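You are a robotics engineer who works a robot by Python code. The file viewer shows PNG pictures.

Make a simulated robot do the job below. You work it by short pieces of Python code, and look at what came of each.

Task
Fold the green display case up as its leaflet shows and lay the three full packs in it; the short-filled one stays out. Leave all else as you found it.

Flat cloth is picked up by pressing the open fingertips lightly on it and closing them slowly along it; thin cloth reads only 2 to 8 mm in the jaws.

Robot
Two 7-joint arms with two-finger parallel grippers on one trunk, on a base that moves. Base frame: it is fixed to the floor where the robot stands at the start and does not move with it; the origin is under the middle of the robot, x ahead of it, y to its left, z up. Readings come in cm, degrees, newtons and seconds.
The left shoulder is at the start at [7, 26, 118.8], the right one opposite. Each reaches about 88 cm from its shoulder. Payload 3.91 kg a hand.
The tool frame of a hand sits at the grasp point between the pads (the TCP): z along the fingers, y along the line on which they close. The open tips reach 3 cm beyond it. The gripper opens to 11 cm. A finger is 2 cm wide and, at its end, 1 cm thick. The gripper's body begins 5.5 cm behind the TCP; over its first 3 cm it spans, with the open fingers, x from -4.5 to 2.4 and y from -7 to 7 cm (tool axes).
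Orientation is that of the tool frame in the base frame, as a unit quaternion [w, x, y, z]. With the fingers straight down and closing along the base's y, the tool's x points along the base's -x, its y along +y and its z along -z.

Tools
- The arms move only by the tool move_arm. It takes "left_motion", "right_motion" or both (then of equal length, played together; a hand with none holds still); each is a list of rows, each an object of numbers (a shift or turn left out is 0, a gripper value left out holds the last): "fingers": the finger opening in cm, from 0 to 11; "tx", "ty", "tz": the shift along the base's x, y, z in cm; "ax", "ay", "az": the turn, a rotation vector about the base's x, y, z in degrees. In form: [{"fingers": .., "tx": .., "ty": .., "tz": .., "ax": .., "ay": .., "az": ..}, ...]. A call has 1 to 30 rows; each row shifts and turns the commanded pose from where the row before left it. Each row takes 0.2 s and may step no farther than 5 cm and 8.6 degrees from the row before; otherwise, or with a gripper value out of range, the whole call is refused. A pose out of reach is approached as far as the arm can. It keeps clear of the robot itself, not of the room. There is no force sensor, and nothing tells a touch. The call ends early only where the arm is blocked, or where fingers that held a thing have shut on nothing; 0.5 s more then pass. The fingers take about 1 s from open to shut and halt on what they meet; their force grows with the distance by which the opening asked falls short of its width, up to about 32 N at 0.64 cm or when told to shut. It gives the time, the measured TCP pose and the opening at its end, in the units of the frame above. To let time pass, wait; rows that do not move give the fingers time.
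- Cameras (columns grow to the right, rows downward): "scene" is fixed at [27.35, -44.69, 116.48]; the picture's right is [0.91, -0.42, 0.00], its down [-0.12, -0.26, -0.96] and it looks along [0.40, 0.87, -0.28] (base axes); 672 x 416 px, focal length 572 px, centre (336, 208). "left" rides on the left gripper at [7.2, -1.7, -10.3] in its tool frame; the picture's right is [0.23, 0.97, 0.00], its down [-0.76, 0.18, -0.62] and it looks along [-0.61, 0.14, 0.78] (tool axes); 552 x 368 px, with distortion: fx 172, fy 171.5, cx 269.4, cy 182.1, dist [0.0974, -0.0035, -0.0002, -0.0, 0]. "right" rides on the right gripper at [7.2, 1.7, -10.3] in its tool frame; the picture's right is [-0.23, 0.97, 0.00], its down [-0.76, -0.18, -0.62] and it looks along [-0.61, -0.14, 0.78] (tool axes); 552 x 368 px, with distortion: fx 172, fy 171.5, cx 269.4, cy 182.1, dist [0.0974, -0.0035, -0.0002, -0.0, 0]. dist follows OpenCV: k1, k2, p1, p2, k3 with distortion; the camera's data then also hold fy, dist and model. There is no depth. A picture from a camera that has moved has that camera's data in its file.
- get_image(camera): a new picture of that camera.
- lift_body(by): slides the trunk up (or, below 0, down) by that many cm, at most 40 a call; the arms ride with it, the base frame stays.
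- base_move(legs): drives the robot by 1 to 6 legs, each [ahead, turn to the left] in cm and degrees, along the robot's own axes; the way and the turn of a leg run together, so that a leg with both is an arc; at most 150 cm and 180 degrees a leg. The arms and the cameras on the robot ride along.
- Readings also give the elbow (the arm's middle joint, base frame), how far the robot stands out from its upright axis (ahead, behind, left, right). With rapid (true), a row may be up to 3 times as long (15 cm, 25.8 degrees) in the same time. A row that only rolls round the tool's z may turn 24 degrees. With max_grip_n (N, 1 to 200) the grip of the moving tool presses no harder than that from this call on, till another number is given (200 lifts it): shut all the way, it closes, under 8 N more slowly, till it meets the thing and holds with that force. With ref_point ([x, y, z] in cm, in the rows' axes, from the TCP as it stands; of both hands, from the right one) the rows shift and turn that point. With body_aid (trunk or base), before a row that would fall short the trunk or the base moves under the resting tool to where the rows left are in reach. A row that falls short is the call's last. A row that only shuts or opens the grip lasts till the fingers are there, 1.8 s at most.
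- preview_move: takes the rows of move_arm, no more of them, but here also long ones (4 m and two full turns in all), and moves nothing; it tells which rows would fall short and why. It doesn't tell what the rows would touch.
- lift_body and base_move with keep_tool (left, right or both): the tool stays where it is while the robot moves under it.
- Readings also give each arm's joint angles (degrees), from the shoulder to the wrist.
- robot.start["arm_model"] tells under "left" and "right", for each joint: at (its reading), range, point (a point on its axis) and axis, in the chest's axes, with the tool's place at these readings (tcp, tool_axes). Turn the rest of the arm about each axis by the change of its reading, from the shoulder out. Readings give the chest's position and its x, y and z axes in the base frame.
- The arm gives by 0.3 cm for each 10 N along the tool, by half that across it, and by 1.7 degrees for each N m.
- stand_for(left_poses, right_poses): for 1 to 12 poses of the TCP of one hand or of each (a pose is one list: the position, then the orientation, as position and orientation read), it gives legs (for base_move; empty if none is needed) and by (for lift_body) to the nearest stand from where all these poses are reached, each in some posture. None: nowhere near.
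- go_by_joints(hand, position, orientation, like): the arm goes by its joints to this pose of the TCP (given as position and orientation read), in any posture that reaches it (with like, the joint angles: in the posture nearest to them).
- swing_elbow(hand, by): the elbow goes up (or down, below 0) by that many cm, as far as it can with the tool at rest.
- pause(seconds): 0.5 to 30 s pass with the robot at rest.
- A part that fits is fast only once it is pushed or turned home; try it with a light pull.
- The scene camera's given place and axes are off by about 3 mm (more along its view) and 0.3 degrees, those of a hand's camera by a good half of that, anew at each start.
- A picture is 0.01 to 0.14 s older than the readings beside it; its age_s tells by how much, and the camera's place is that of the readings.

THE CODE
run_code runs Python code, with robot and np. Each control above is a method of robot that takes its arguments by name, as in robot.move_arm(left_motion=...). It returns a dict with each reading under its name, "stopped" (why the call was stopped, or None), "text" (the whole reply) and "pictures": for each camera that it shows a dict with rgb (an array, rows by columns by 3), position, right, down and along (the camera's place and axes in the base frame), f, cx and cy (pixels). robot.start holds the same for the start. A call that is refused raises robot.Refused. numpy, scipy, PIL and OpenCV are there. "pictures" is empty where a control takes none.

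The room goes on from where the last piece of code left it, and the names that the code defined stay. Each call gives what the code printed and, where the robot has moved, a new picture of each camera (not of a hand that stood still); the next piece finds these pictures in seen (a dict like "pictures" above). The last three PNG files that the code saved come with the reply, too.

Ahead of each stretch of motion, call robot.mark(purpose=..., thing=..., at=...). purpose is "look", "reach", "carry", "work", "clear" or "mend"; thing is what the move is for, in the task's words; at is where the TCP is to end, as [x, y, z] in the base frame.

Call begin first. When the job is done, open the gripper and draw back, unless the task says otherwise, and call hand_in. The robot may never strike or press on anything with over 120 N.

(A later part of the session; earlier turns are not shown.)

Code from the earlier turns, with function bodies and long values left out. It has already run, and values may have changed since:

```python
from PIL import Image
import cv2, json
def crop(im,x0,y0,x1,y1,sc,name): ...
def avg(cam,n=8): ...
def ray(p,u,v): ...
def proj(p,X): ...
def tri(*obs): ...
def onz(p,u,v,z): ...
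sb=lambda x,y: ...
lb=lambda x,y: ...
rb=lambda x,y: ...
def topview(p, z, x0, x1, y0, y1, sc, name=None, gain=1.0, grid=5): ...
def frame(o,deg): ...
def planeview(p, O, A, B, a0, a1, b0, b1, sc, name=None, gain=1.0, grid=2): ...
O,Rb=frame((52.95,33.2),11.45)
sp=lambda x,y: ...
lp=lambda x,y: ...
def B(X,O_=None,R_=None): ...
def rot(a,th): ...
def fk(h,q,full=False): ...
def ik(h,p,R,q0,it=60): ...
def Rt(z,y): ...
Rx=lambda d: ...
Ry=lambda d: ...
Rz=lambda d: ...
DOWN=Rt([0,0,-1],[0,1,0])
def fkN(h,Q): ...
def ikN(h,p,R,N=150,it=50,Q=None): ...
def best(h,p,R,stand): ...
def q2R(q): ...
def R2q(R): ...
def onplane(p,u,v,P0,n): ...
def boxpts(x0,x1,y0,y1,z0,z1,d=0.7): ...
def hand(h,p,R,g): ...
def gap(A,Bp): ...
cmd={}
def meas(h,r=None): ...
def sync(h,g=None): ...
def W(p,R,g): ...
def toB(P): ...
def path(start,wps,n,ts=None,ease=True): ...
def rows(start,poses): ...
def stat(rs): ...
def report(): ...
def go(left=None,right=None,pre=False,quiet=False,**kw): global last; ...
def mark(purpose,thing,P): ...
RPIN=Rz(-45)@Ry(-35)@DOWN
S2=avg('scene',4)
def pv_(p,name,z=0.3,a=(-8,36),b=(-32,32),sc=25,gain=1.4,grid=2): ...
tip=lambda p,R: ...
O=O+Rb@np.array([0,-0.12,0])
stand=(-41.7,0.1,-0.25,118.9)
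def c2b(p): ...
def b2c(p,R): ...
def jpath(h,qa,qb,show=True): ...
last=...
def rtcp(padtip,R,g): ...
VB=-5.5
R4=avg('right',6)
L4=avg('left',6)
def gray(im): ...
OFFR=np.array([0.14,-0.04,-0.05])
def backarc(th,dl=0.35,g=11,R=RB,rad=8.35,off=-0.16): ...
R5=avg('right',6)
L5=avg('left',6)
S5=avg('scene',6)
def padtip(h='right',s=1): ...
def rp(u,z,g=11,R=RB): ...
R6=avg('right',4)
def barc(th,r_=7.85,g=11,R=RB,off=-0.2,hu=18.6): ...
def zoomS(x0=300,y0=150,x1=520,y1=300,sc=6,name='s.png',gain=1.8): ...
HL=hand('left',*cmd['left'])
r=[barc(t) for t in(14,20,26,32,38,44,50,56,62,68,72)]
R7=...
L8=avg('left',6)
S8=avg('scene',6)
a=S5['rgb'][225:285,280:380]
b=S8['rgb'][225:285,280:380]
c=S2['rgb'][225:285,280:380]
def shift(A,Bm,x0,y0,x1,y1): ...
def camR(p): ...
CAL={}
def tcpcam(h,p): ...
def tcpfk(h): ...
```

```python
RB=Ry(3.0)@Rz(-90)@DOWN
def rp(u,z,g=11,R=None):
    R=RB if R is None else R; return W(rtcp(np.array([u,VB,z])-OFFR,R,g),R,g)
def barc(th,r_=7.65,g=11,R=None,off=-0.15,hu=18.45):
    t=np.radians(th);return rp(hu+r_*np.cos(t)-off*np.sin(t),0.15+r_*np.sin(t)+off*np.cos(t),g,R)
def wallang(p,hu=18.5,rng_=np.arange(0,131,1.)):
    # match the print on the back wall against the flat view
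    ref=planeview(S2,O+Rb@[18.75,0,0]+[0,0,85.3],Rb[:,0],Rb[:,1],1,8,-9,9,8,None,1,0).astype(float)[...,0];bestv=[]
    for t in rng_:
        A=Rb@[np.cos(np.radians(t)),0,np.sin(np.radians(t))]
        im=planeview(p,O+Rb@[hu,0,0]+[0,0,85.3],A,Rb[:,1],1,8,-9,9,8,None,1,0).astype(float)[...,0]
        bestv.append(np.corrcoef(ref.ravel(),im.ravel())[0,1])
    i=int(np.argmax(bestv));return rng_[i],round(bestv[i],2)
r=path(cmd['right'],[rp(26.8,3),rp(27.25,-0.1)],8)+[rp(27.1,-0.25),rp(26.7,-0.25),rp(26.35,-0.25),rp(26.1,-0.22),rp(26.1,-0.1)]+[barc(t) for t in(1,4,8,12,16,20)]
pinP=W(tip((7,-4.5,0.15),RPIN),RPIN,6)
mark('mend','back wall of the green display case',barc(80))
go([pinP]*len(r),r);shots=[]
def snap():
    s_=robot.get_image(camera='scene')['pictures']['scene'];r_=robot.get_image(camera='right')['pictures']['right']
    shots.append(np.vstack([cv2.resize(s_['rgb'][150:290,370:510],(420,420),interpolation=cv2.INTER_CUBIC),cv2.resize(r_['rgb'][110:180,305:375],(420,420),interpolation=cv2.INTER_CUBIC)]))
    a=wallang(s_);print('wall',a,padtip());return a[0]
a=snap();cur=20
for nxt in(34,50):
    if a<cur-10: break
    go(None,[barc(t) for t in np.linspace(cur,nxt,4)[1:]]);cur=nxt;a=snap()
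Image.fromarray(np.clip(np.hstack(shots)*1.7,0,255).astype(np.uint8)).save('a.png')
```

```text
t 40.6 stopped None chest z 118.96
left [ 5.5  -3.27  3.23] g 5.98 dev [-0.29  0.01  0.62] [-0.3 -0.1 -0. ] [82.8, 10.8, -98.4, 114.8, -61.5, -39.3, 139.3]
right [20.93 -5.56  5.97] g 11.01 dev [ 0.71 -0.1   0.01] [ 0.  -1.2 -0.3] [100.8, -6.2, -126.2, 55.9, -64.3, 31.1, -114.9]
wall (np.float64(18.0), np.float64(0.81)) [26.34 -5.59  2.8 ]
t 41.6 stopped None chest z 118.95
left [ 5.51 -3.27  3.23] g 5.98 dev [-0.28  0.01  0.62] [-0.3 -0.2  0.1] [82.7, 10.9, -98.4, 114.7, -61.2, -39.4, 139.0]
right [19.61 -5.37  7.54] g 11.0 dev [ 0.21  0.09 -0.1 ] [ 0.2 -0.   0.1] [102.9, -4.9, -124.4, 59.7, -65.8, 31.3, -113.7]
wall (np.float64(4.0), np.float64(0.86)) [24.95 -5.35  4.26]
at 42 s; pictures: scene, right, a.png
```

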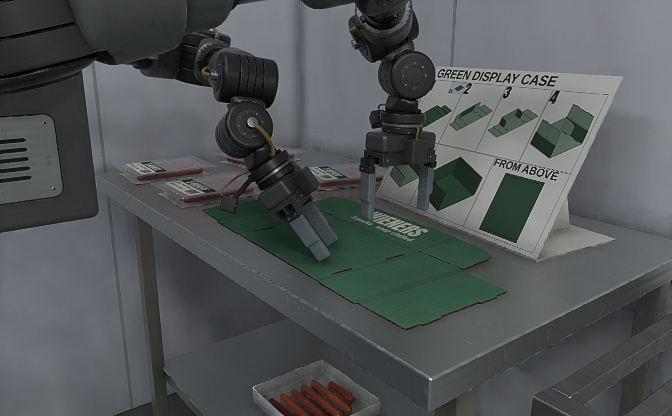

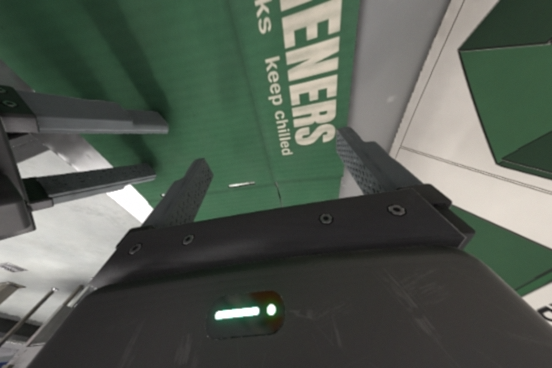

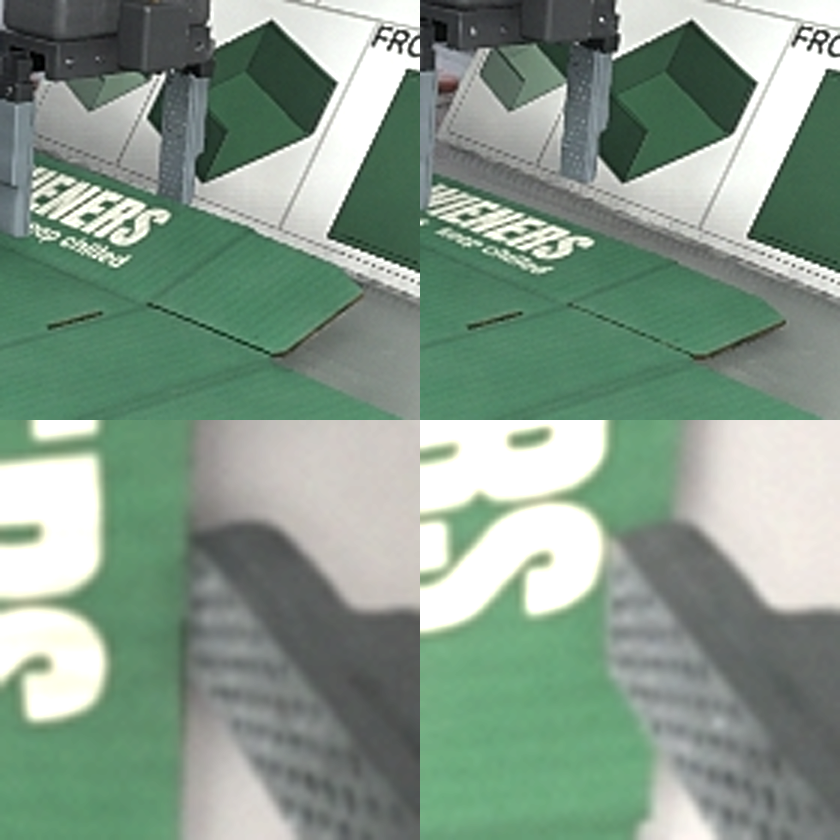

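```python
S9=avg('scene',6);R9=avg('right',6);L9=avg('left',4)
print(wallang(S9,18.4,np.arange(0,12,.25)),wallang(S8,18.55,np.arange(-3,12,.25)),wallang(L9,18.4,np.arange(0,12,.25)),wallang(L8,18.55,np.arange(-3,12,.25)))
a=S8['rgb'][235:280,440:505];b=S9['rgb'][235:280,440:505]
Image.fromarray(np.clip(np.vstack([a,b])*2.0,0,255).astype(np.uint8)).resize((65*14,90*14),Image.LANCZOS).save('c.png')
pv_(R9,'a.png',0.3,(0,32),(-22,2),40,1.6,1)
```

```text
(np.float64(4.25), np.float64(0.8)) (np.float64(0.0), np.float64(0.91)) (np.float64(5.75), np.float64(0.49)) (np.float64(-0.5), np.float64(0.47))
at 42 s; pictures: c.png, a.png
```

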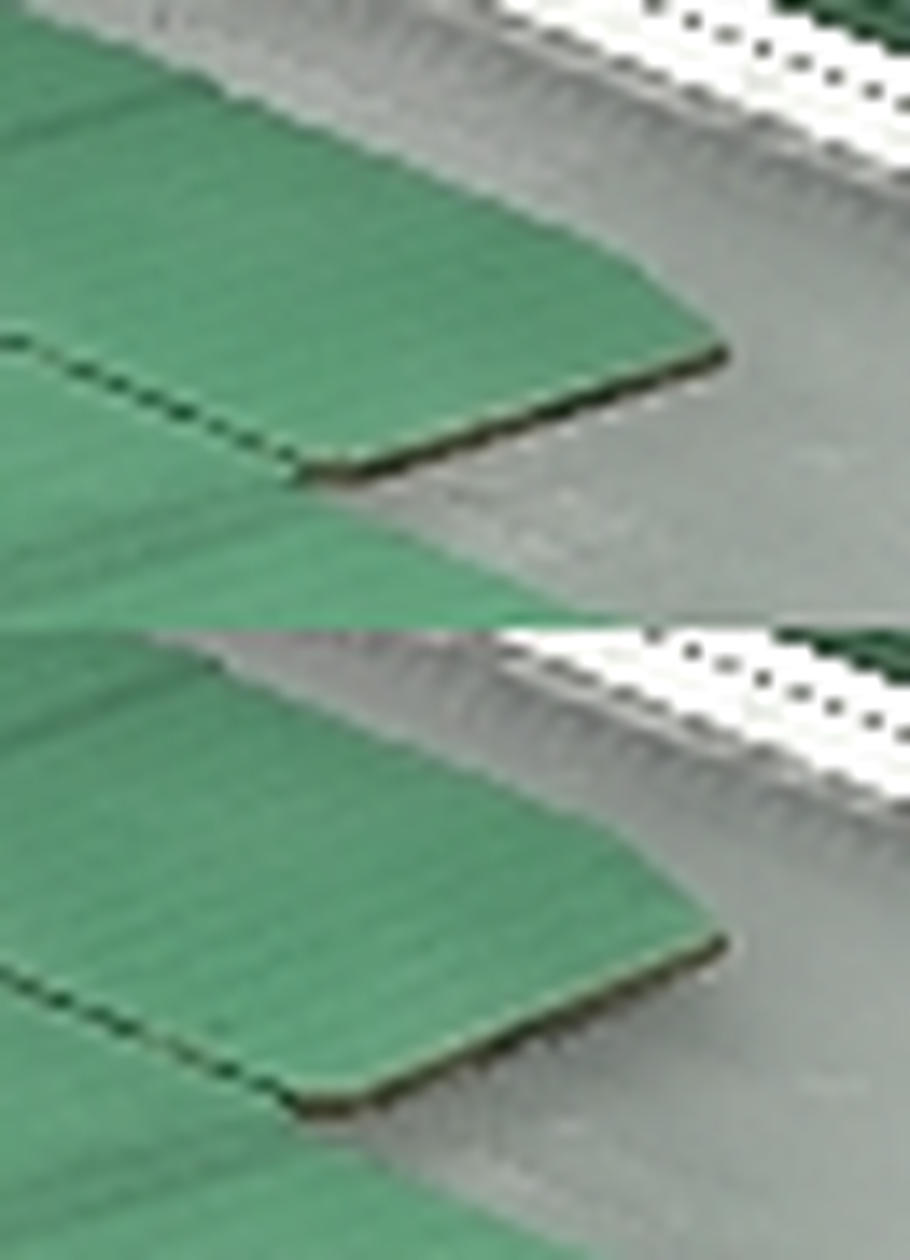

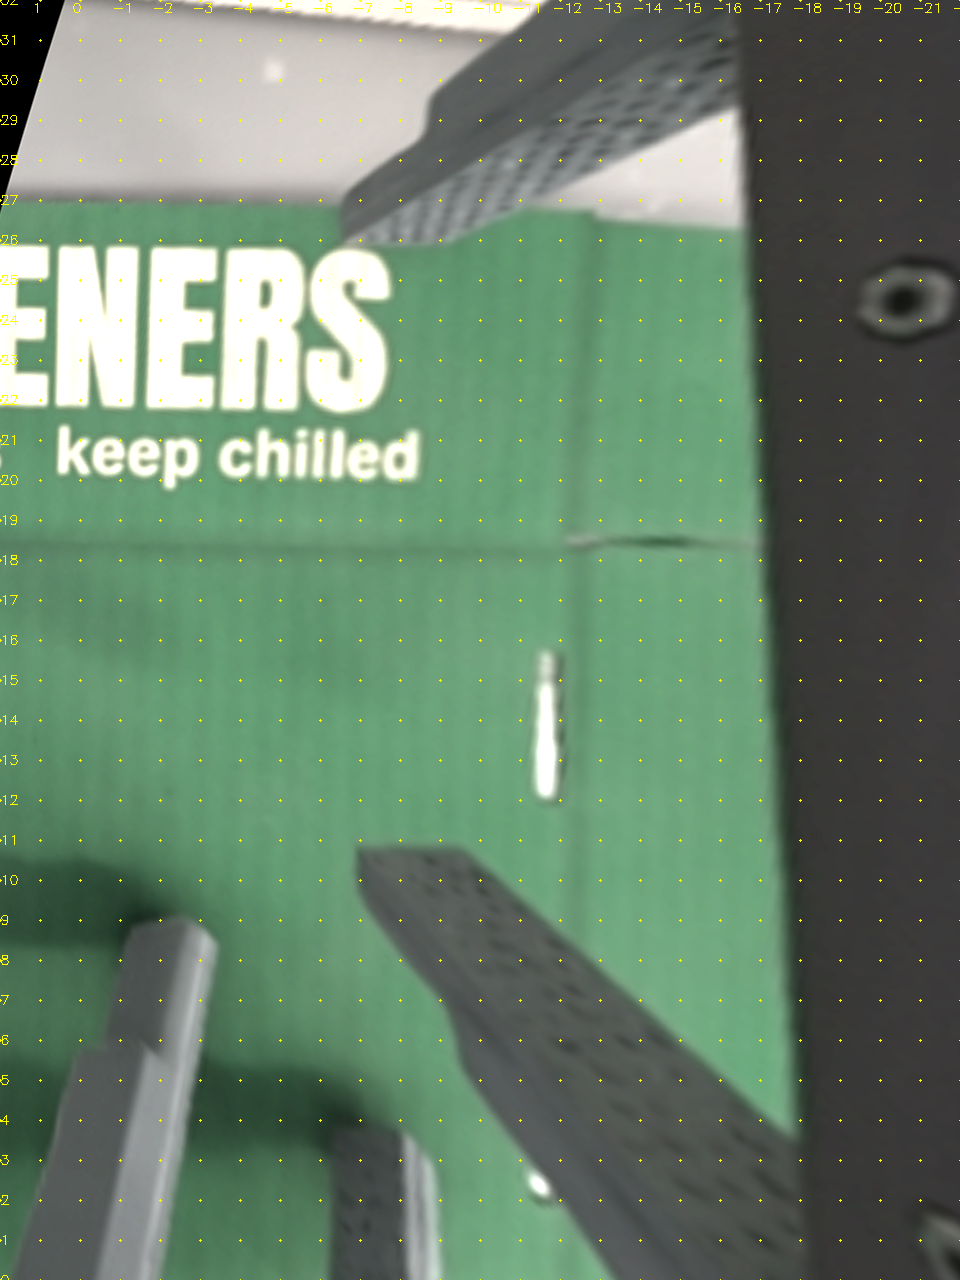

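```python
def barc(th,r_=7.7,g=11,h0=0.55,hu=18.33):
    t=np.radians(th);off=-0.15;return rp(hu+r_*np.cos(t)-off*np.sin(t)-0.03,0.15+r_*np.sin(t)+off*np.cos(t)-h0,g)
r=path(cmd['right'],[rp(27.0,2.0),rp(27.15,0.1)],6)+[rp(26.9,0.03),rp(26.4,0.03),barc(4.5),barc(5)]+[barc(t) for t in(8,13,19,26,33,40,46)]
mark('work','back wall of the green display case',barc(80))
go(None,r);shots=[];a=snap()
if a>35:
    go(None,[barc(52),barc(58),barc(64,h0=0.7),barc(70,h0=0.9)]);a=snap()
Image.fromarray(np.clip(np.hstack(shots)*1.7,0,255).astype(np.uint8)).save('a.png')
```

```text
t 45.4 stopped None chest z 118.95
left [ 5.46 -3.28  3.23] g 5.97 dev [-0.32  0.    0.62] [-0.3 -0.1 -0.1] [82.8, 10.9, -98.4, 114.7, -61.3, -39.4, 139.1]
right [18.76 -5.53  8.67] g 11.0 dev [ 0.48 -0.07  0.3 ] [ 0.4 -1.2 -0. ] [104.4, -2.8, -122.0, 65.3, -65.9, 28.2, -110.6]
wall (np.float64(45.0), np.float64(0.81)) [24.16 -5.5   5.5 ]
t 46.6 stopped None chest z 118.93
left [ 5.46 -3.28  3.23] g 5.97 dev [-0.32  0.    0.62] [-0.3 -0.2  0.1] [82.8, 10.9, -98.4, 114.7, -61.3, -39.4, 139.1]
right [15.81 -5.51  9.8 ] g 11.0 dev [ 0.21 -0.05  0.03] [ 0.3 -0.7 -0.2] [105.5, 0.6, -116.9, 74.1, -68.7, 24.6, -106.3]
wall (np.float64(70.0), np.float64(0.76)) [21.18 -5.51  6.58]
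at 47 s; pictures: scene, right, a.png
```

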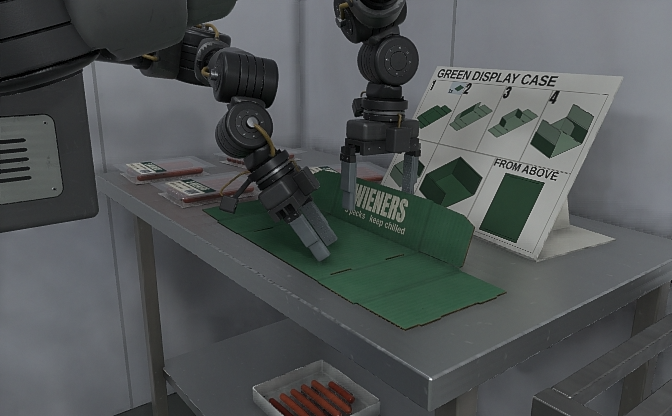

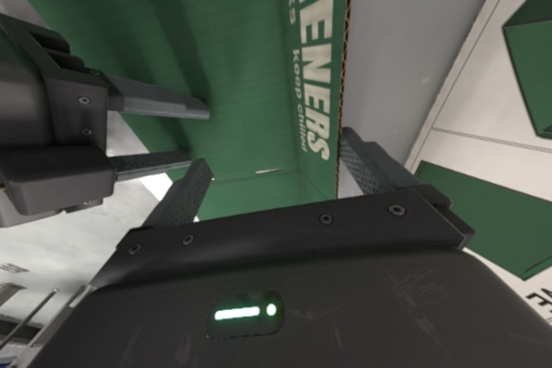

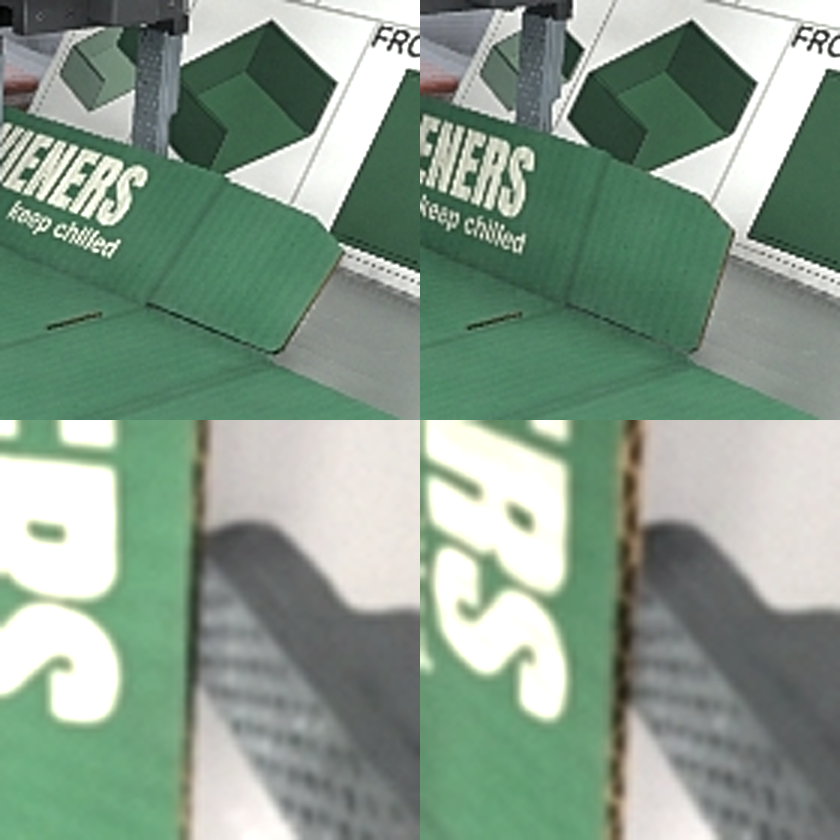

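```python
def over(th,z=5.8,g=4.5): t=np.radians(th);return rp(18.33+(z-.15)/np.tan(t)+0.15/np.sin(t),z,g)
HL=hand('left',*meas('left'))
r=path(cmd['right'],[rp(19.6,6.6,7.5),over(92,6.3,5),over(114)],8,ts=[1,2,3.5])+[over(114)]
r+=path(r[-1],[rp(20.8,6.3,4.5)],5)
print([gap(HL,hand('right',*P)) for P in r])
if min(gap(HL,hand('right',*P)) for P in r)>1:
    mark('work','back wall of the green display case',r[-1]);go(None,r);shots=[];snap();zoomS();
```

```text
[np.float64(2.8), np.float64(3.3), np.float64(4.0), np.float64(4.6), np.float64(4.7), np.float64(4.2), np.float64(3.8), np.float64(3.6), np.float64(3.6), np.float64(3.9), np.float64(4.7), np.float64(5.8), np.float64(6.7), np.float64(7.1)]
t 49.9 stopped None chest z 118.94
left [ 5.47 -3.28  3.23] g 5.97 dev [-0.31 -0.    0.62] [-0.3 -0.2  0.1] [82.8, 10.9, -98.4, 114.7, -61.3, -39.4, 139.1]
right [18.69 -5.56  9.43] g 4.54 dev [ 0.12 -0.1  -0.03] [ 0.3  0.1 -0.3] [104.4, -3.3, -120.9, 63.1, -68.6, 30.0, -112.8]
wall (np.float64(74.0), np.float64(0.76)) [20.8  -5.56  6.31]
at 50 s; pictures: scene, right, s.png
```

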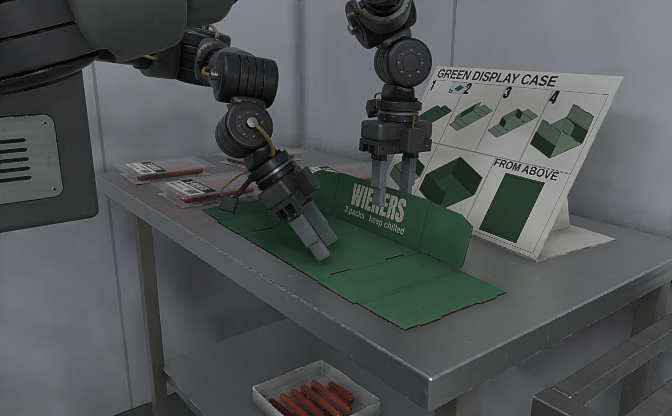

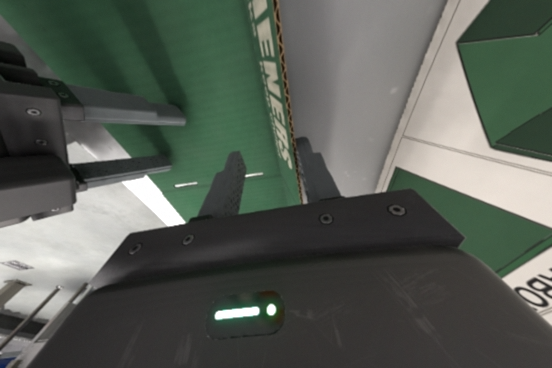

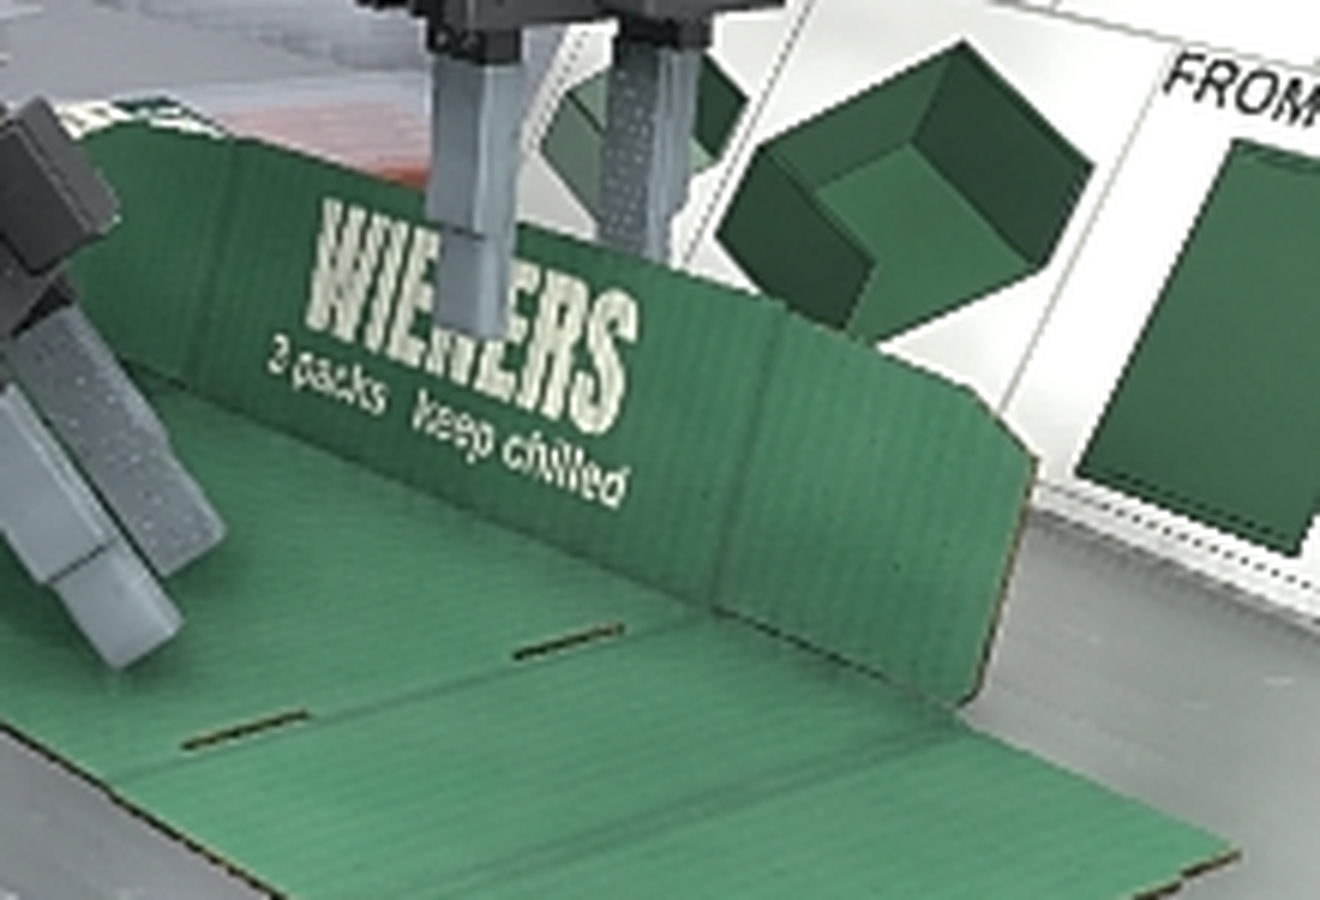

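```python
R10=avg('right',6);crop(np.clip(R10['rgb']*1.7,0,255).astype(np.uint8),260,110,350,210,10,'a.png')
for th in(130,140,150,160):
  for rad in (4,5.5):
    t=np.radians(th);z=0.15+rad*np.sin(t);print(th,rad,[gap(HL,hand('right',*over(th,z,g))) for g in(0.5,3,5)])
```

```text
130 4 [np.float64(3.3), np.float64(2.6), np.float64(2.1)]
130 5.5 [np.float64(3.4), np.float64(2.7), np.float64(2.2)]
140 4 [np.float64(2.8), np.float64(2.1), np.float64(1.5)]
140 5.5 [np.float64(2.6), np.float64(2.0), np.float64(1.5)]
150 4 [np.float64(2.4), np.float64(1.6), np.float64(1.0)]
150 5.5 [np.float64(1.9), np.float64(1.2), np.float64(0.7)]
160 4 [np.float64(2.1), np.float64(1.3), np.float64(0.6)]
160 5.5 [np.float64(1.3), np.float64(0.7), np.float64(0.2)]
at 50 s; pictures: a.png
```

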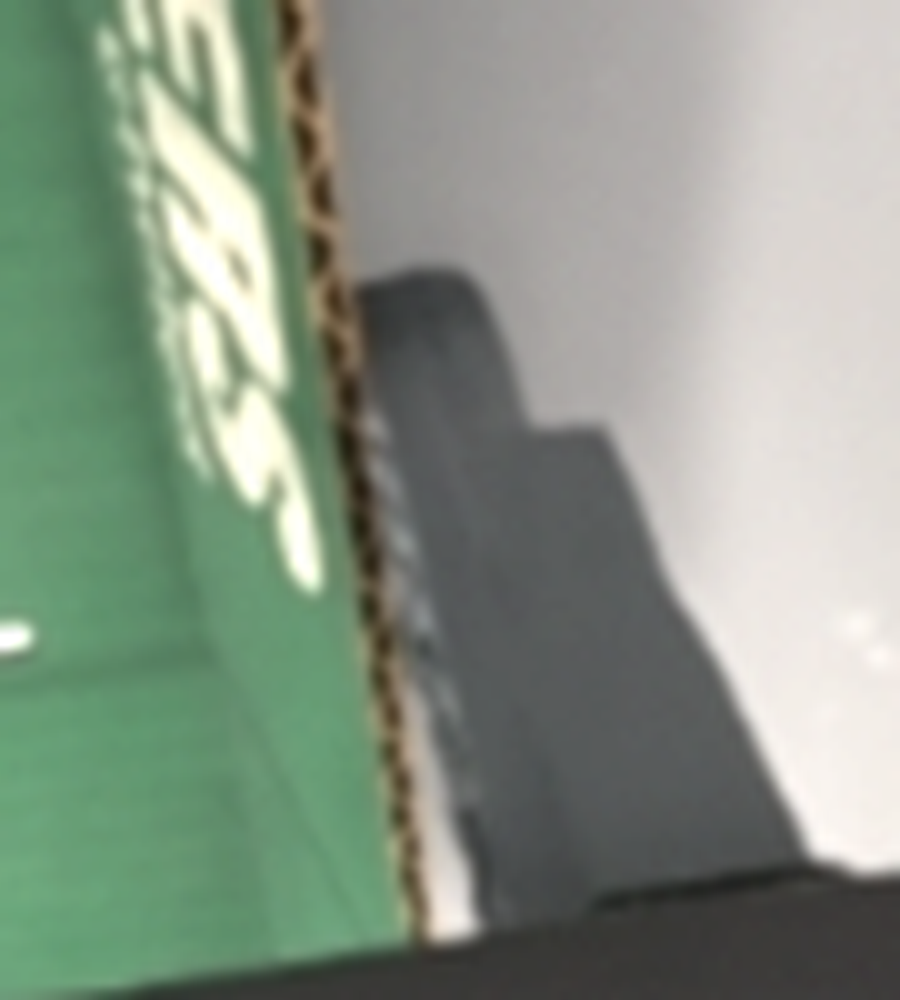

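```python
r=path(cmd['right'],[rp(22.8,8.8,4.5),rp(24.5,9.0,0)],7,ts=[1,2])
mark('work','back wall of the green display case',r[-1]);go(None,r);shots=[];snap();
```

```text
t 52.4 stopped None chest z 118.94
left [ 5.47 -3.28  3.23] g 5.97 dev [-0.31 -0.    0.62] [-0.3 -0.2  0.1] [82.7, 10.9, -98.4, 114.7, -61.3, -39.4, 139.0]
right [24.72 -5.59 11.97] g 0.0 dev [ 0.2  -0.13 -0.08] [-0.   0.1 -0.3] [102.7, -16.7, -144.6, 33.3, -64.5, 57.0, -124.2]
wall (np.float64(52.0), np.float64(0.88)) [24.56 -5.59  8.97]
at 52 s; pictures: scene, right
```

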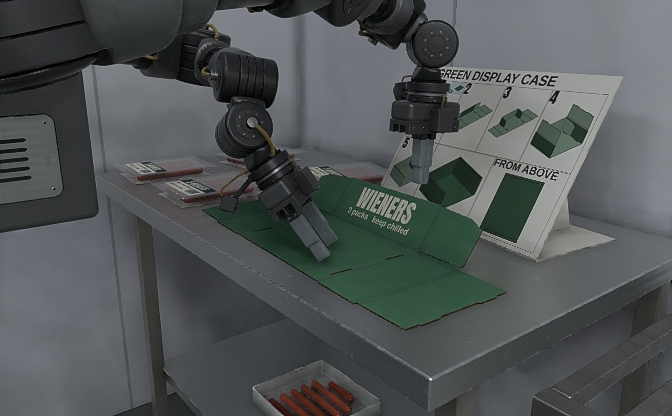

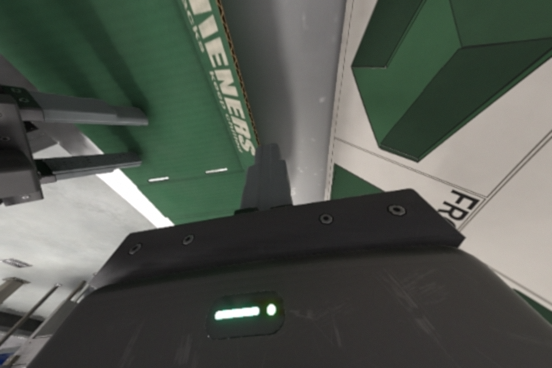

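```python
RV=Rz(-90)@DOWN
def Qp(u,z): return rp(u+1,z,0,RV)
def Qa(th,rad=6): t=np.radians(th);return Qp(18.33+rad*np.cos(t)+0.15*np.sin(t),0.15+rad*np.sin(t)-0.15*np.cos(t))
lt=lambda u,v,z,g=6:W(tip((u,v,z),RPIN),RPIN,g)
pinP=lt(5,0.5,0.4)
r=path(cmd['right'],[Qp(24.1,7.5),Qp(24.1,5.4)],6)+[Qp(23.5,5.45),Qp(22.5,5.9),Qp(21.2,6.3),Qp(19.8,6.3),Qa(90,6.1),Qa(103),Qa(116),Qa(126),Qa(132)]
l=path(cmd['left'],[lt(6.8,-4.5,1.3),lt(5,0.3,1.3),pinP],7,ts=[1.5,4.5,6]);l+=[pinP]*(len(r)-len(l))
HL=hand('left',*pinP);print([gap(HL,hand('right',*Qa(t))) for t in(130,150,170)],(B(HL)[B(HL)[:,2]<90][:,0]).max())
pv=go(l,r,pre=True)
if 'every row' in pv['text']:
    mark('work','back wall of the green display case',Qa(170));go(l,r)
    for th in(142,152,162,172):
        dv=toB(meas('right'))[0]-toB(cmd['right'])[0]-OFFR
        if np.hypot(dv[0],dv[2])>0.3: print('resists');break
        go(None,[Qa(th-5),Qa(th)])
    zoomS();
```

```text
[np.float64(7.9), np.float64(6.4), np.float64(5.6)] 8.41
{'left_motion': (15, np.float64(3.1), np.float64(0.0)), 'right_motion': (15, np.float64(1.4), np.float64(1.2))}
every row is in reach
t 55.8 stopped None chest z 118.93
left [3.73 1.68 3.35] g 6.02 dev [-0.05 -0.04  0.49] [-0.3 -0.2  0.1] [82.2, 18.2, -98.7, 123.6, -62.4, -41.8, 140.2]
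right [15.61 -5.54  7.74] g 0.0 dev [ 0.32 -0.08 -0.02] [ 0.1 -0.2  0.2] [102.2, 2.1, -113.6, 76.8, -70.0, 17.0, -105.2]
t 56.6 stopped None chest z 118.94
left [3.74 1.69 3.35] g 6.02 dev [-0.05 -0.03  0.49] [-0.3 -0.2  0.1] [82.2, 18.2, -98.7, 123.6, -62.4, -41.8, 140.3]
right [15.05 -5.6   7.17] g 0.0 dev [ 0.5  -0.14  0.16] [ 0.1 -0.5  0.2] [101.7, 2.7, -113.2, 79.0, -69.7, 15.3, -103.6]
resists
at 57 s; pictures: scene, right, left, s.png
```

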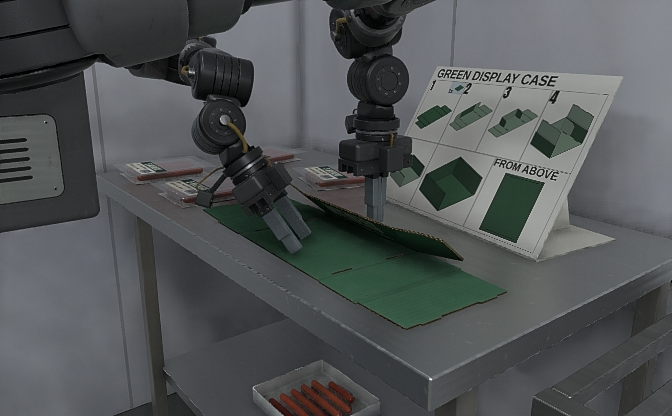

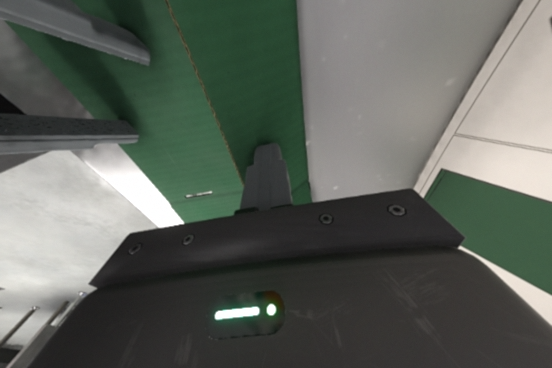

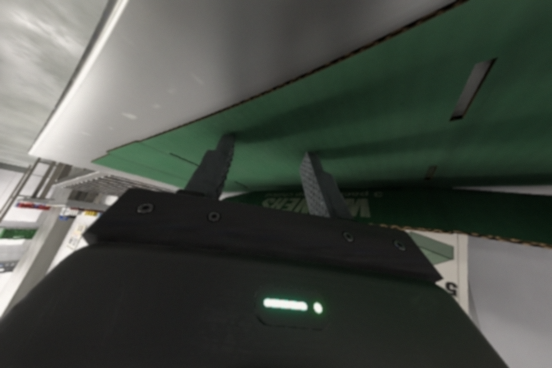

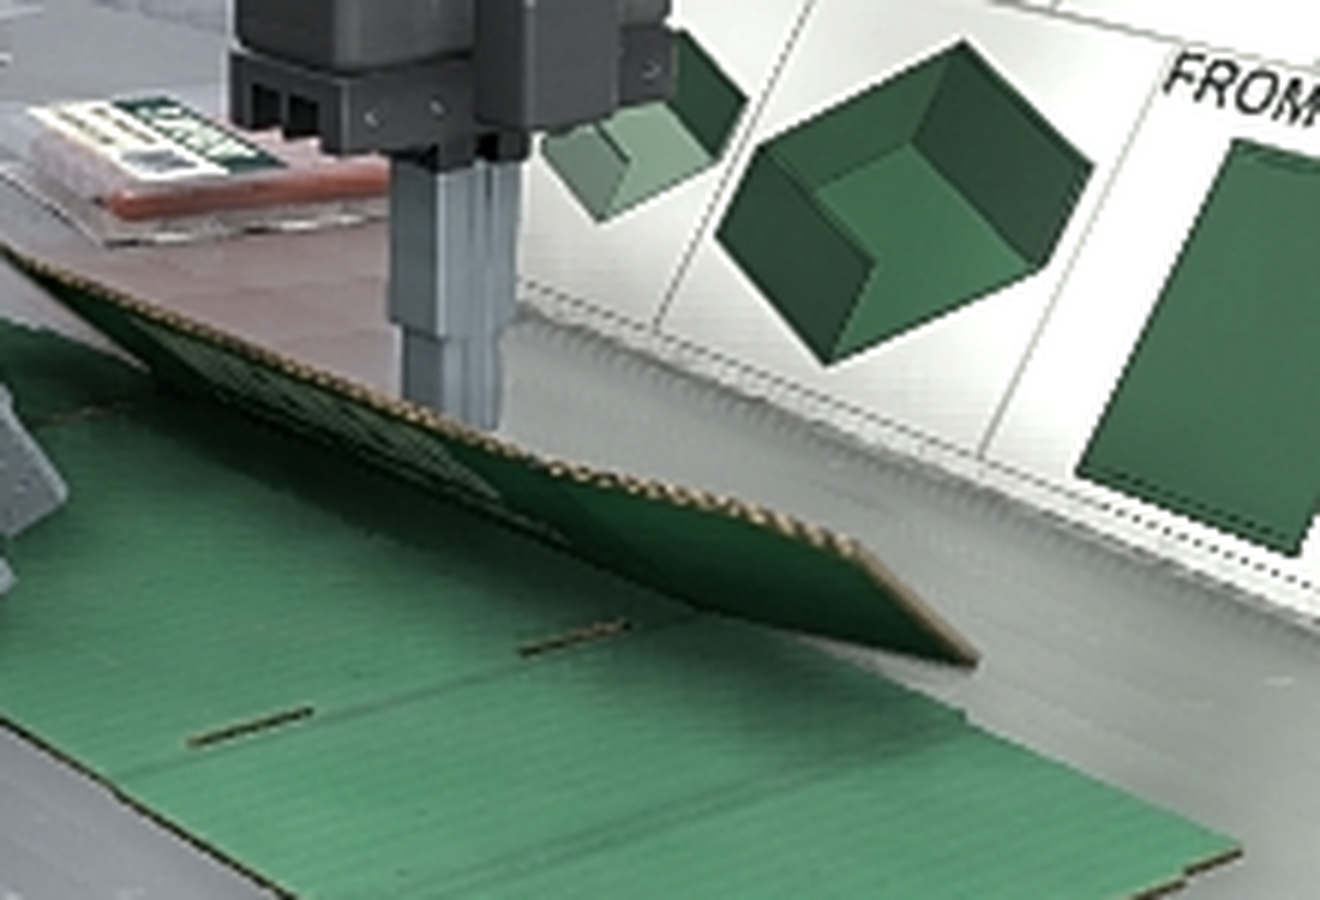

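```python
def T(u,v,z,R,g): return W(tip((u,v,z),R),R,g)
r=path(cmd['right'],[Qa(122,6.2),Qp(16.8,7.5),T(19.0,-8,9.8,RV,1.5),T(20,-17.3,9.8,RV,7)],12,ts=[1.5,3,5,10])
mark('reach','right ear of the green display case',r[-1]);go(None,r)
S11=avg('scene',6);R11=avg('right',6);L11=avg('left',6)
O0,Rb0=O.copy(),Rb.copy()
def blankpose(p,init=(0,0,0),b=(-32,-9),a=(-2,17.5)):
    # pose (du,dv,yaw) of the flat blank in the fixed frame, from the right side panel
    ref=planeview(S2,O+[0,0,85.3],Rb[:,0],Rb[:,1],a[0],a[1],b[0],b[1],8,None,1,0).astype(np.float32)
    f=lambda im:cv2.GaussianBlur(im[...,1]-im[...,0]+0.5*im[...,1],(0,0),2)
    n=lambda x:(x-x.mean())/x.std();ref=n(f(ref))
    def res(x):
        R=Rb@Rz(x[2]);return (n(f(planeview(p,O+Rb@[x[0],x[1],85.3],R[:,0],R[:,1],a[0],a[1],b[0],b[1],8,None,1,0).astype(np.float32)))-ref).ravel()
    x=np.array(init,float)
    for i in range(12):
        r0=res(x);J=np.stack([(res(x+d)-res(x-d))/2/d.sum() for d in np.diag([.1,.1,.3])],1);x-=np.linalg.lstsq(J,r0,rcond=None)[0]
    return x.round(2),round(float(r0.std()),2)
bp=blankpose(S11,(-0.4,0,-0.7));print(bp,wallang(S11,18.75+bp[0][0]))
pv_(R11,'a.png',0.3,(-4,30),(-32,-6),40,1.5,1);pv_(L11,'b.png',0.3,(-4,24),(-16,22),40,1.8,1)
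```

```text
t 60.5 stopped None chest z 118.88
left [3.74 1.69 3.35] g 6.02 dev [-0.05 -0.03  0.49] [-0.3 -0.2  0.1] [82.3, 18.2, -98.7, 123.6, -62.5, -41.8, 140.3]
right [ 20.18 -17.3   12.85] g 6.96 dev [ 0.18 -0.    0.05] [ 0.1 -0.2  0.2] [109.4, 12.3, -121.1, 74.0, -69.1, 25.4, -119.2]
(array([-0.14,  0.05, -0.71]), 0.13) (np.float64(71.0), np.float64(0.84))
at 61 s; pictures: scene, right, a.png, b.png
```

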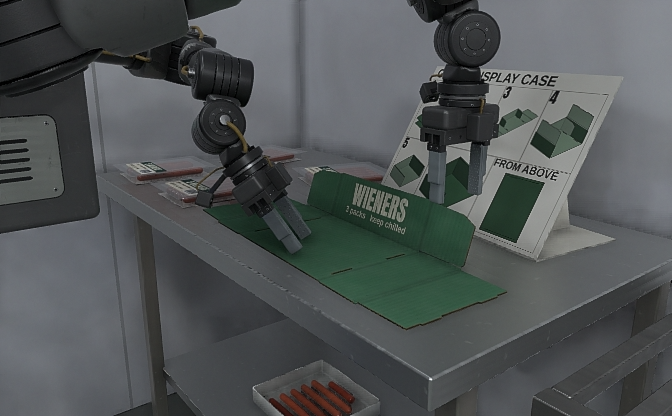

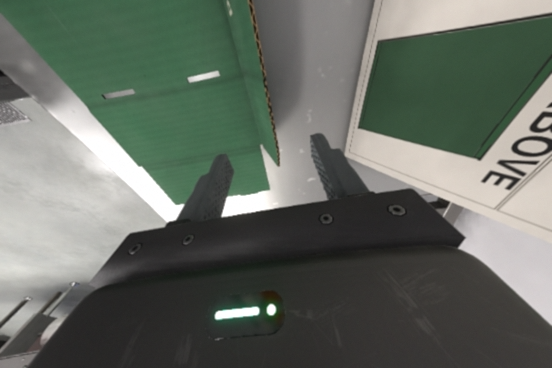

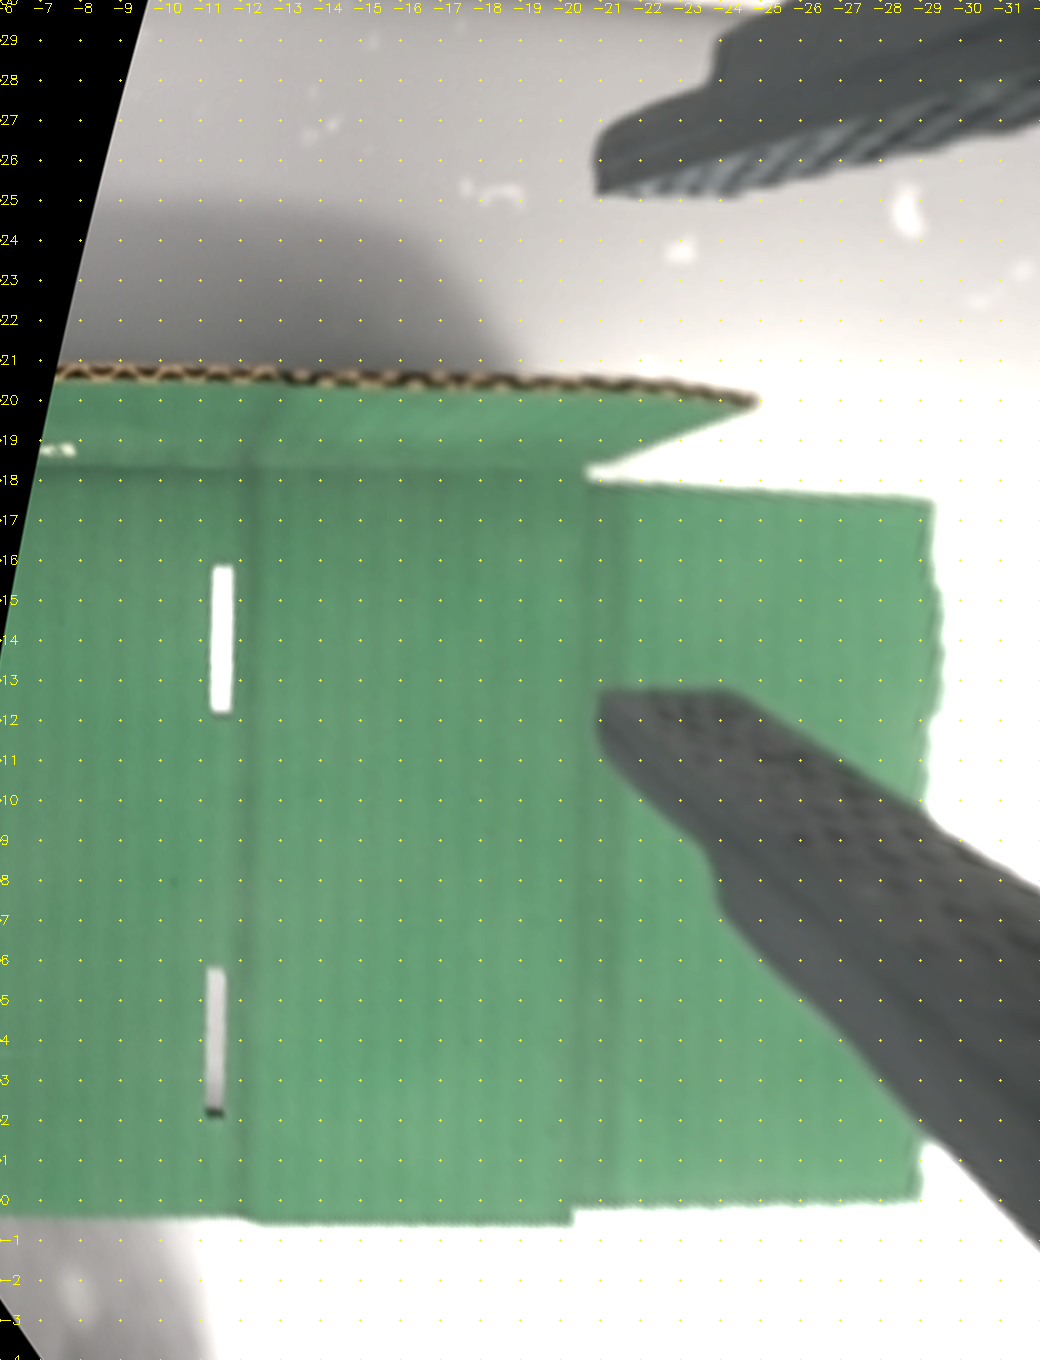

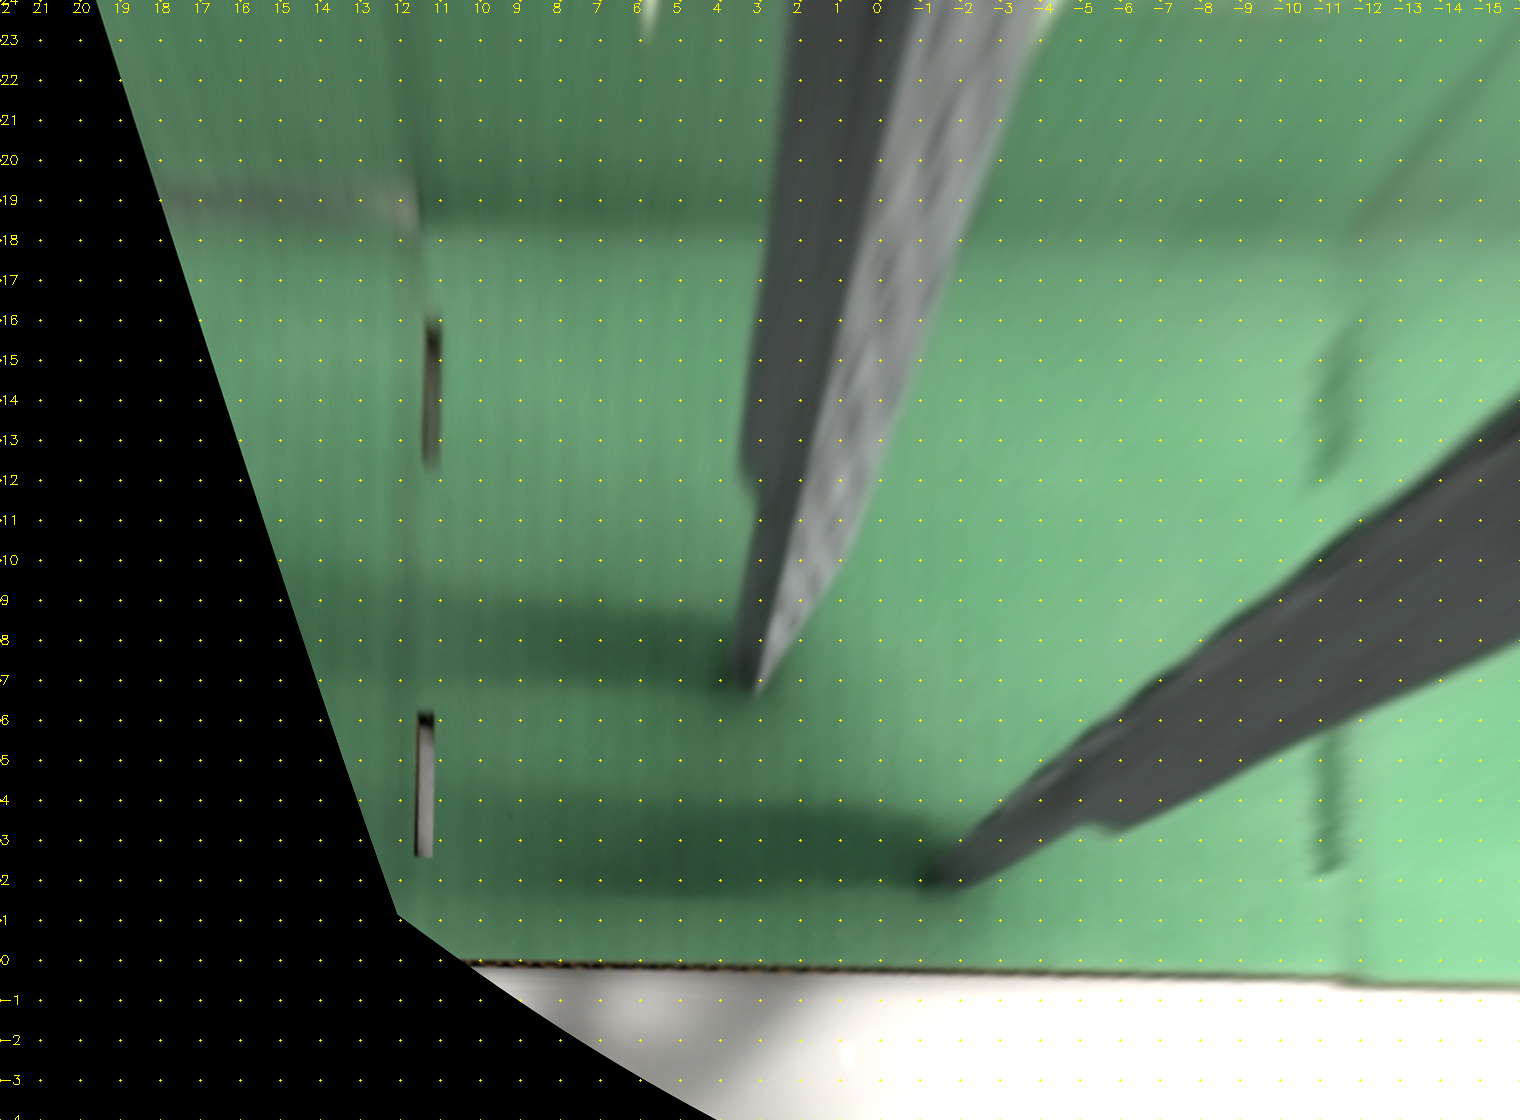

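```python
O=O0+Rb0@np.array([-0.2,0,0]);Rb=Rb0@Rz(-0.75)
def upd_stand():
    global stand
    c=np.array(last['chest position']);b=Rb.T@(c-O);ax=Rb.T@np.array(last['chest axes'][0]);stand=(b[0],b[1],np.degrees(np.arctan2(ax[1],ax[0])),c[2])
upd_stand()
OFF={'right':np.array([0.15,-0.05,-0.02]),'left':np.array([0.03,0,0])}
SG={'left':1,'right':-1};UH=18.8;VE=11.77
def Wc(h,p,R,g): return W(np.array(p,float)-OFF[h],R,g)
def earB(h,a,back=90,zt=3.8,rad=5.3):
    s=SG[h];Ra=Rz(s*a);p=np.array([UH,s*VE,zt+3])+Ra@[0,s*rad,0];R=Ra@Rz(s*90)@DOWN
    Rk=Ry(90-back);c=np.array([UH,0,0.15]);return c+Rk@(p-c),Rk@R
def ear(h,a,g=0,**k): return Wc(h,*earB(h,a,**k),g)
r=path(cmd['right'],[T(19.6,-17.1,5,RV,5.5),ear('right',0,2.5)],8,ts=[2,3.2])+[ear('right',0,0)]
mark('reach','right ear of the green display case',r[-1]);go(None,r)
print(stand)
for a in(0,45,90,120,150): print(a,best('left',*earB('left',a),stand),best('right',*earB('right',a),stand),gap(hand('left',*ear('left',a)),hand('right',*ear('right',a))))
R12=avg('right',4);pv_(R12,'a.png',0.3,(-4,30),(-32,-6),40,1.5,1);zoomS();
```

```text
t 62.9 stopped None chest z 118.88
left [3.91 1.74 3.35] g 6.02 dev [-0.05 -0.03  0.49] [-0.3 -0.3  0.1] [82.3, 18.2, -98.7, 123.6, -62.5, -41.8, 140.3]
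right [ 18.86 -17.36   6.76] g 0.21 dev [ 0.21 -0.34 -0.06] [0.4 0.  0. ] [103.7, 14.6, -120.5, 79.1, -65.5, 18.2, -114.6]
(np.float64(-41.42950956032585), np.float64(-0.43822840922643), np.float64(0.4807084556680956), np.float64(118.88))
0 (21, [105, 13, -124, 79, -63, 20, -115], [44, 32, 8]) (19, [104, 14, -122, 79, -65, 19, -114], [44, -33, 8]) 15.5
45 (23, [107, 14, -124, 90, -61, 17, -61], [43, 33, 9]) (22, [107, 15, -123, 90, -61, 16, -59], [43, -33, 9]) 16.7
90 (18, [110, 8, -129, 93, -54, 19, -7], [43, 29, 11]) (22, [108, 10, -124, 92, -59, 17, -8], [43, -30, 10]) 12.3
120 (22, [108, 6, -125, 88, -58, 19, 22], [44, 27, 10]) (22, [106, 7, -121, 88, -62, 17, 21], [44, -28, 9]) 5.9
150 (22, [105, 3, -122, 79, -61, 21, 47], [44, 25, 8]) (20, [105, 3, -120, 79, -63, 20, 48], [44, -25, 8]) 2.0
at 63 s; pictures: scene, right, a.png, s.png
```

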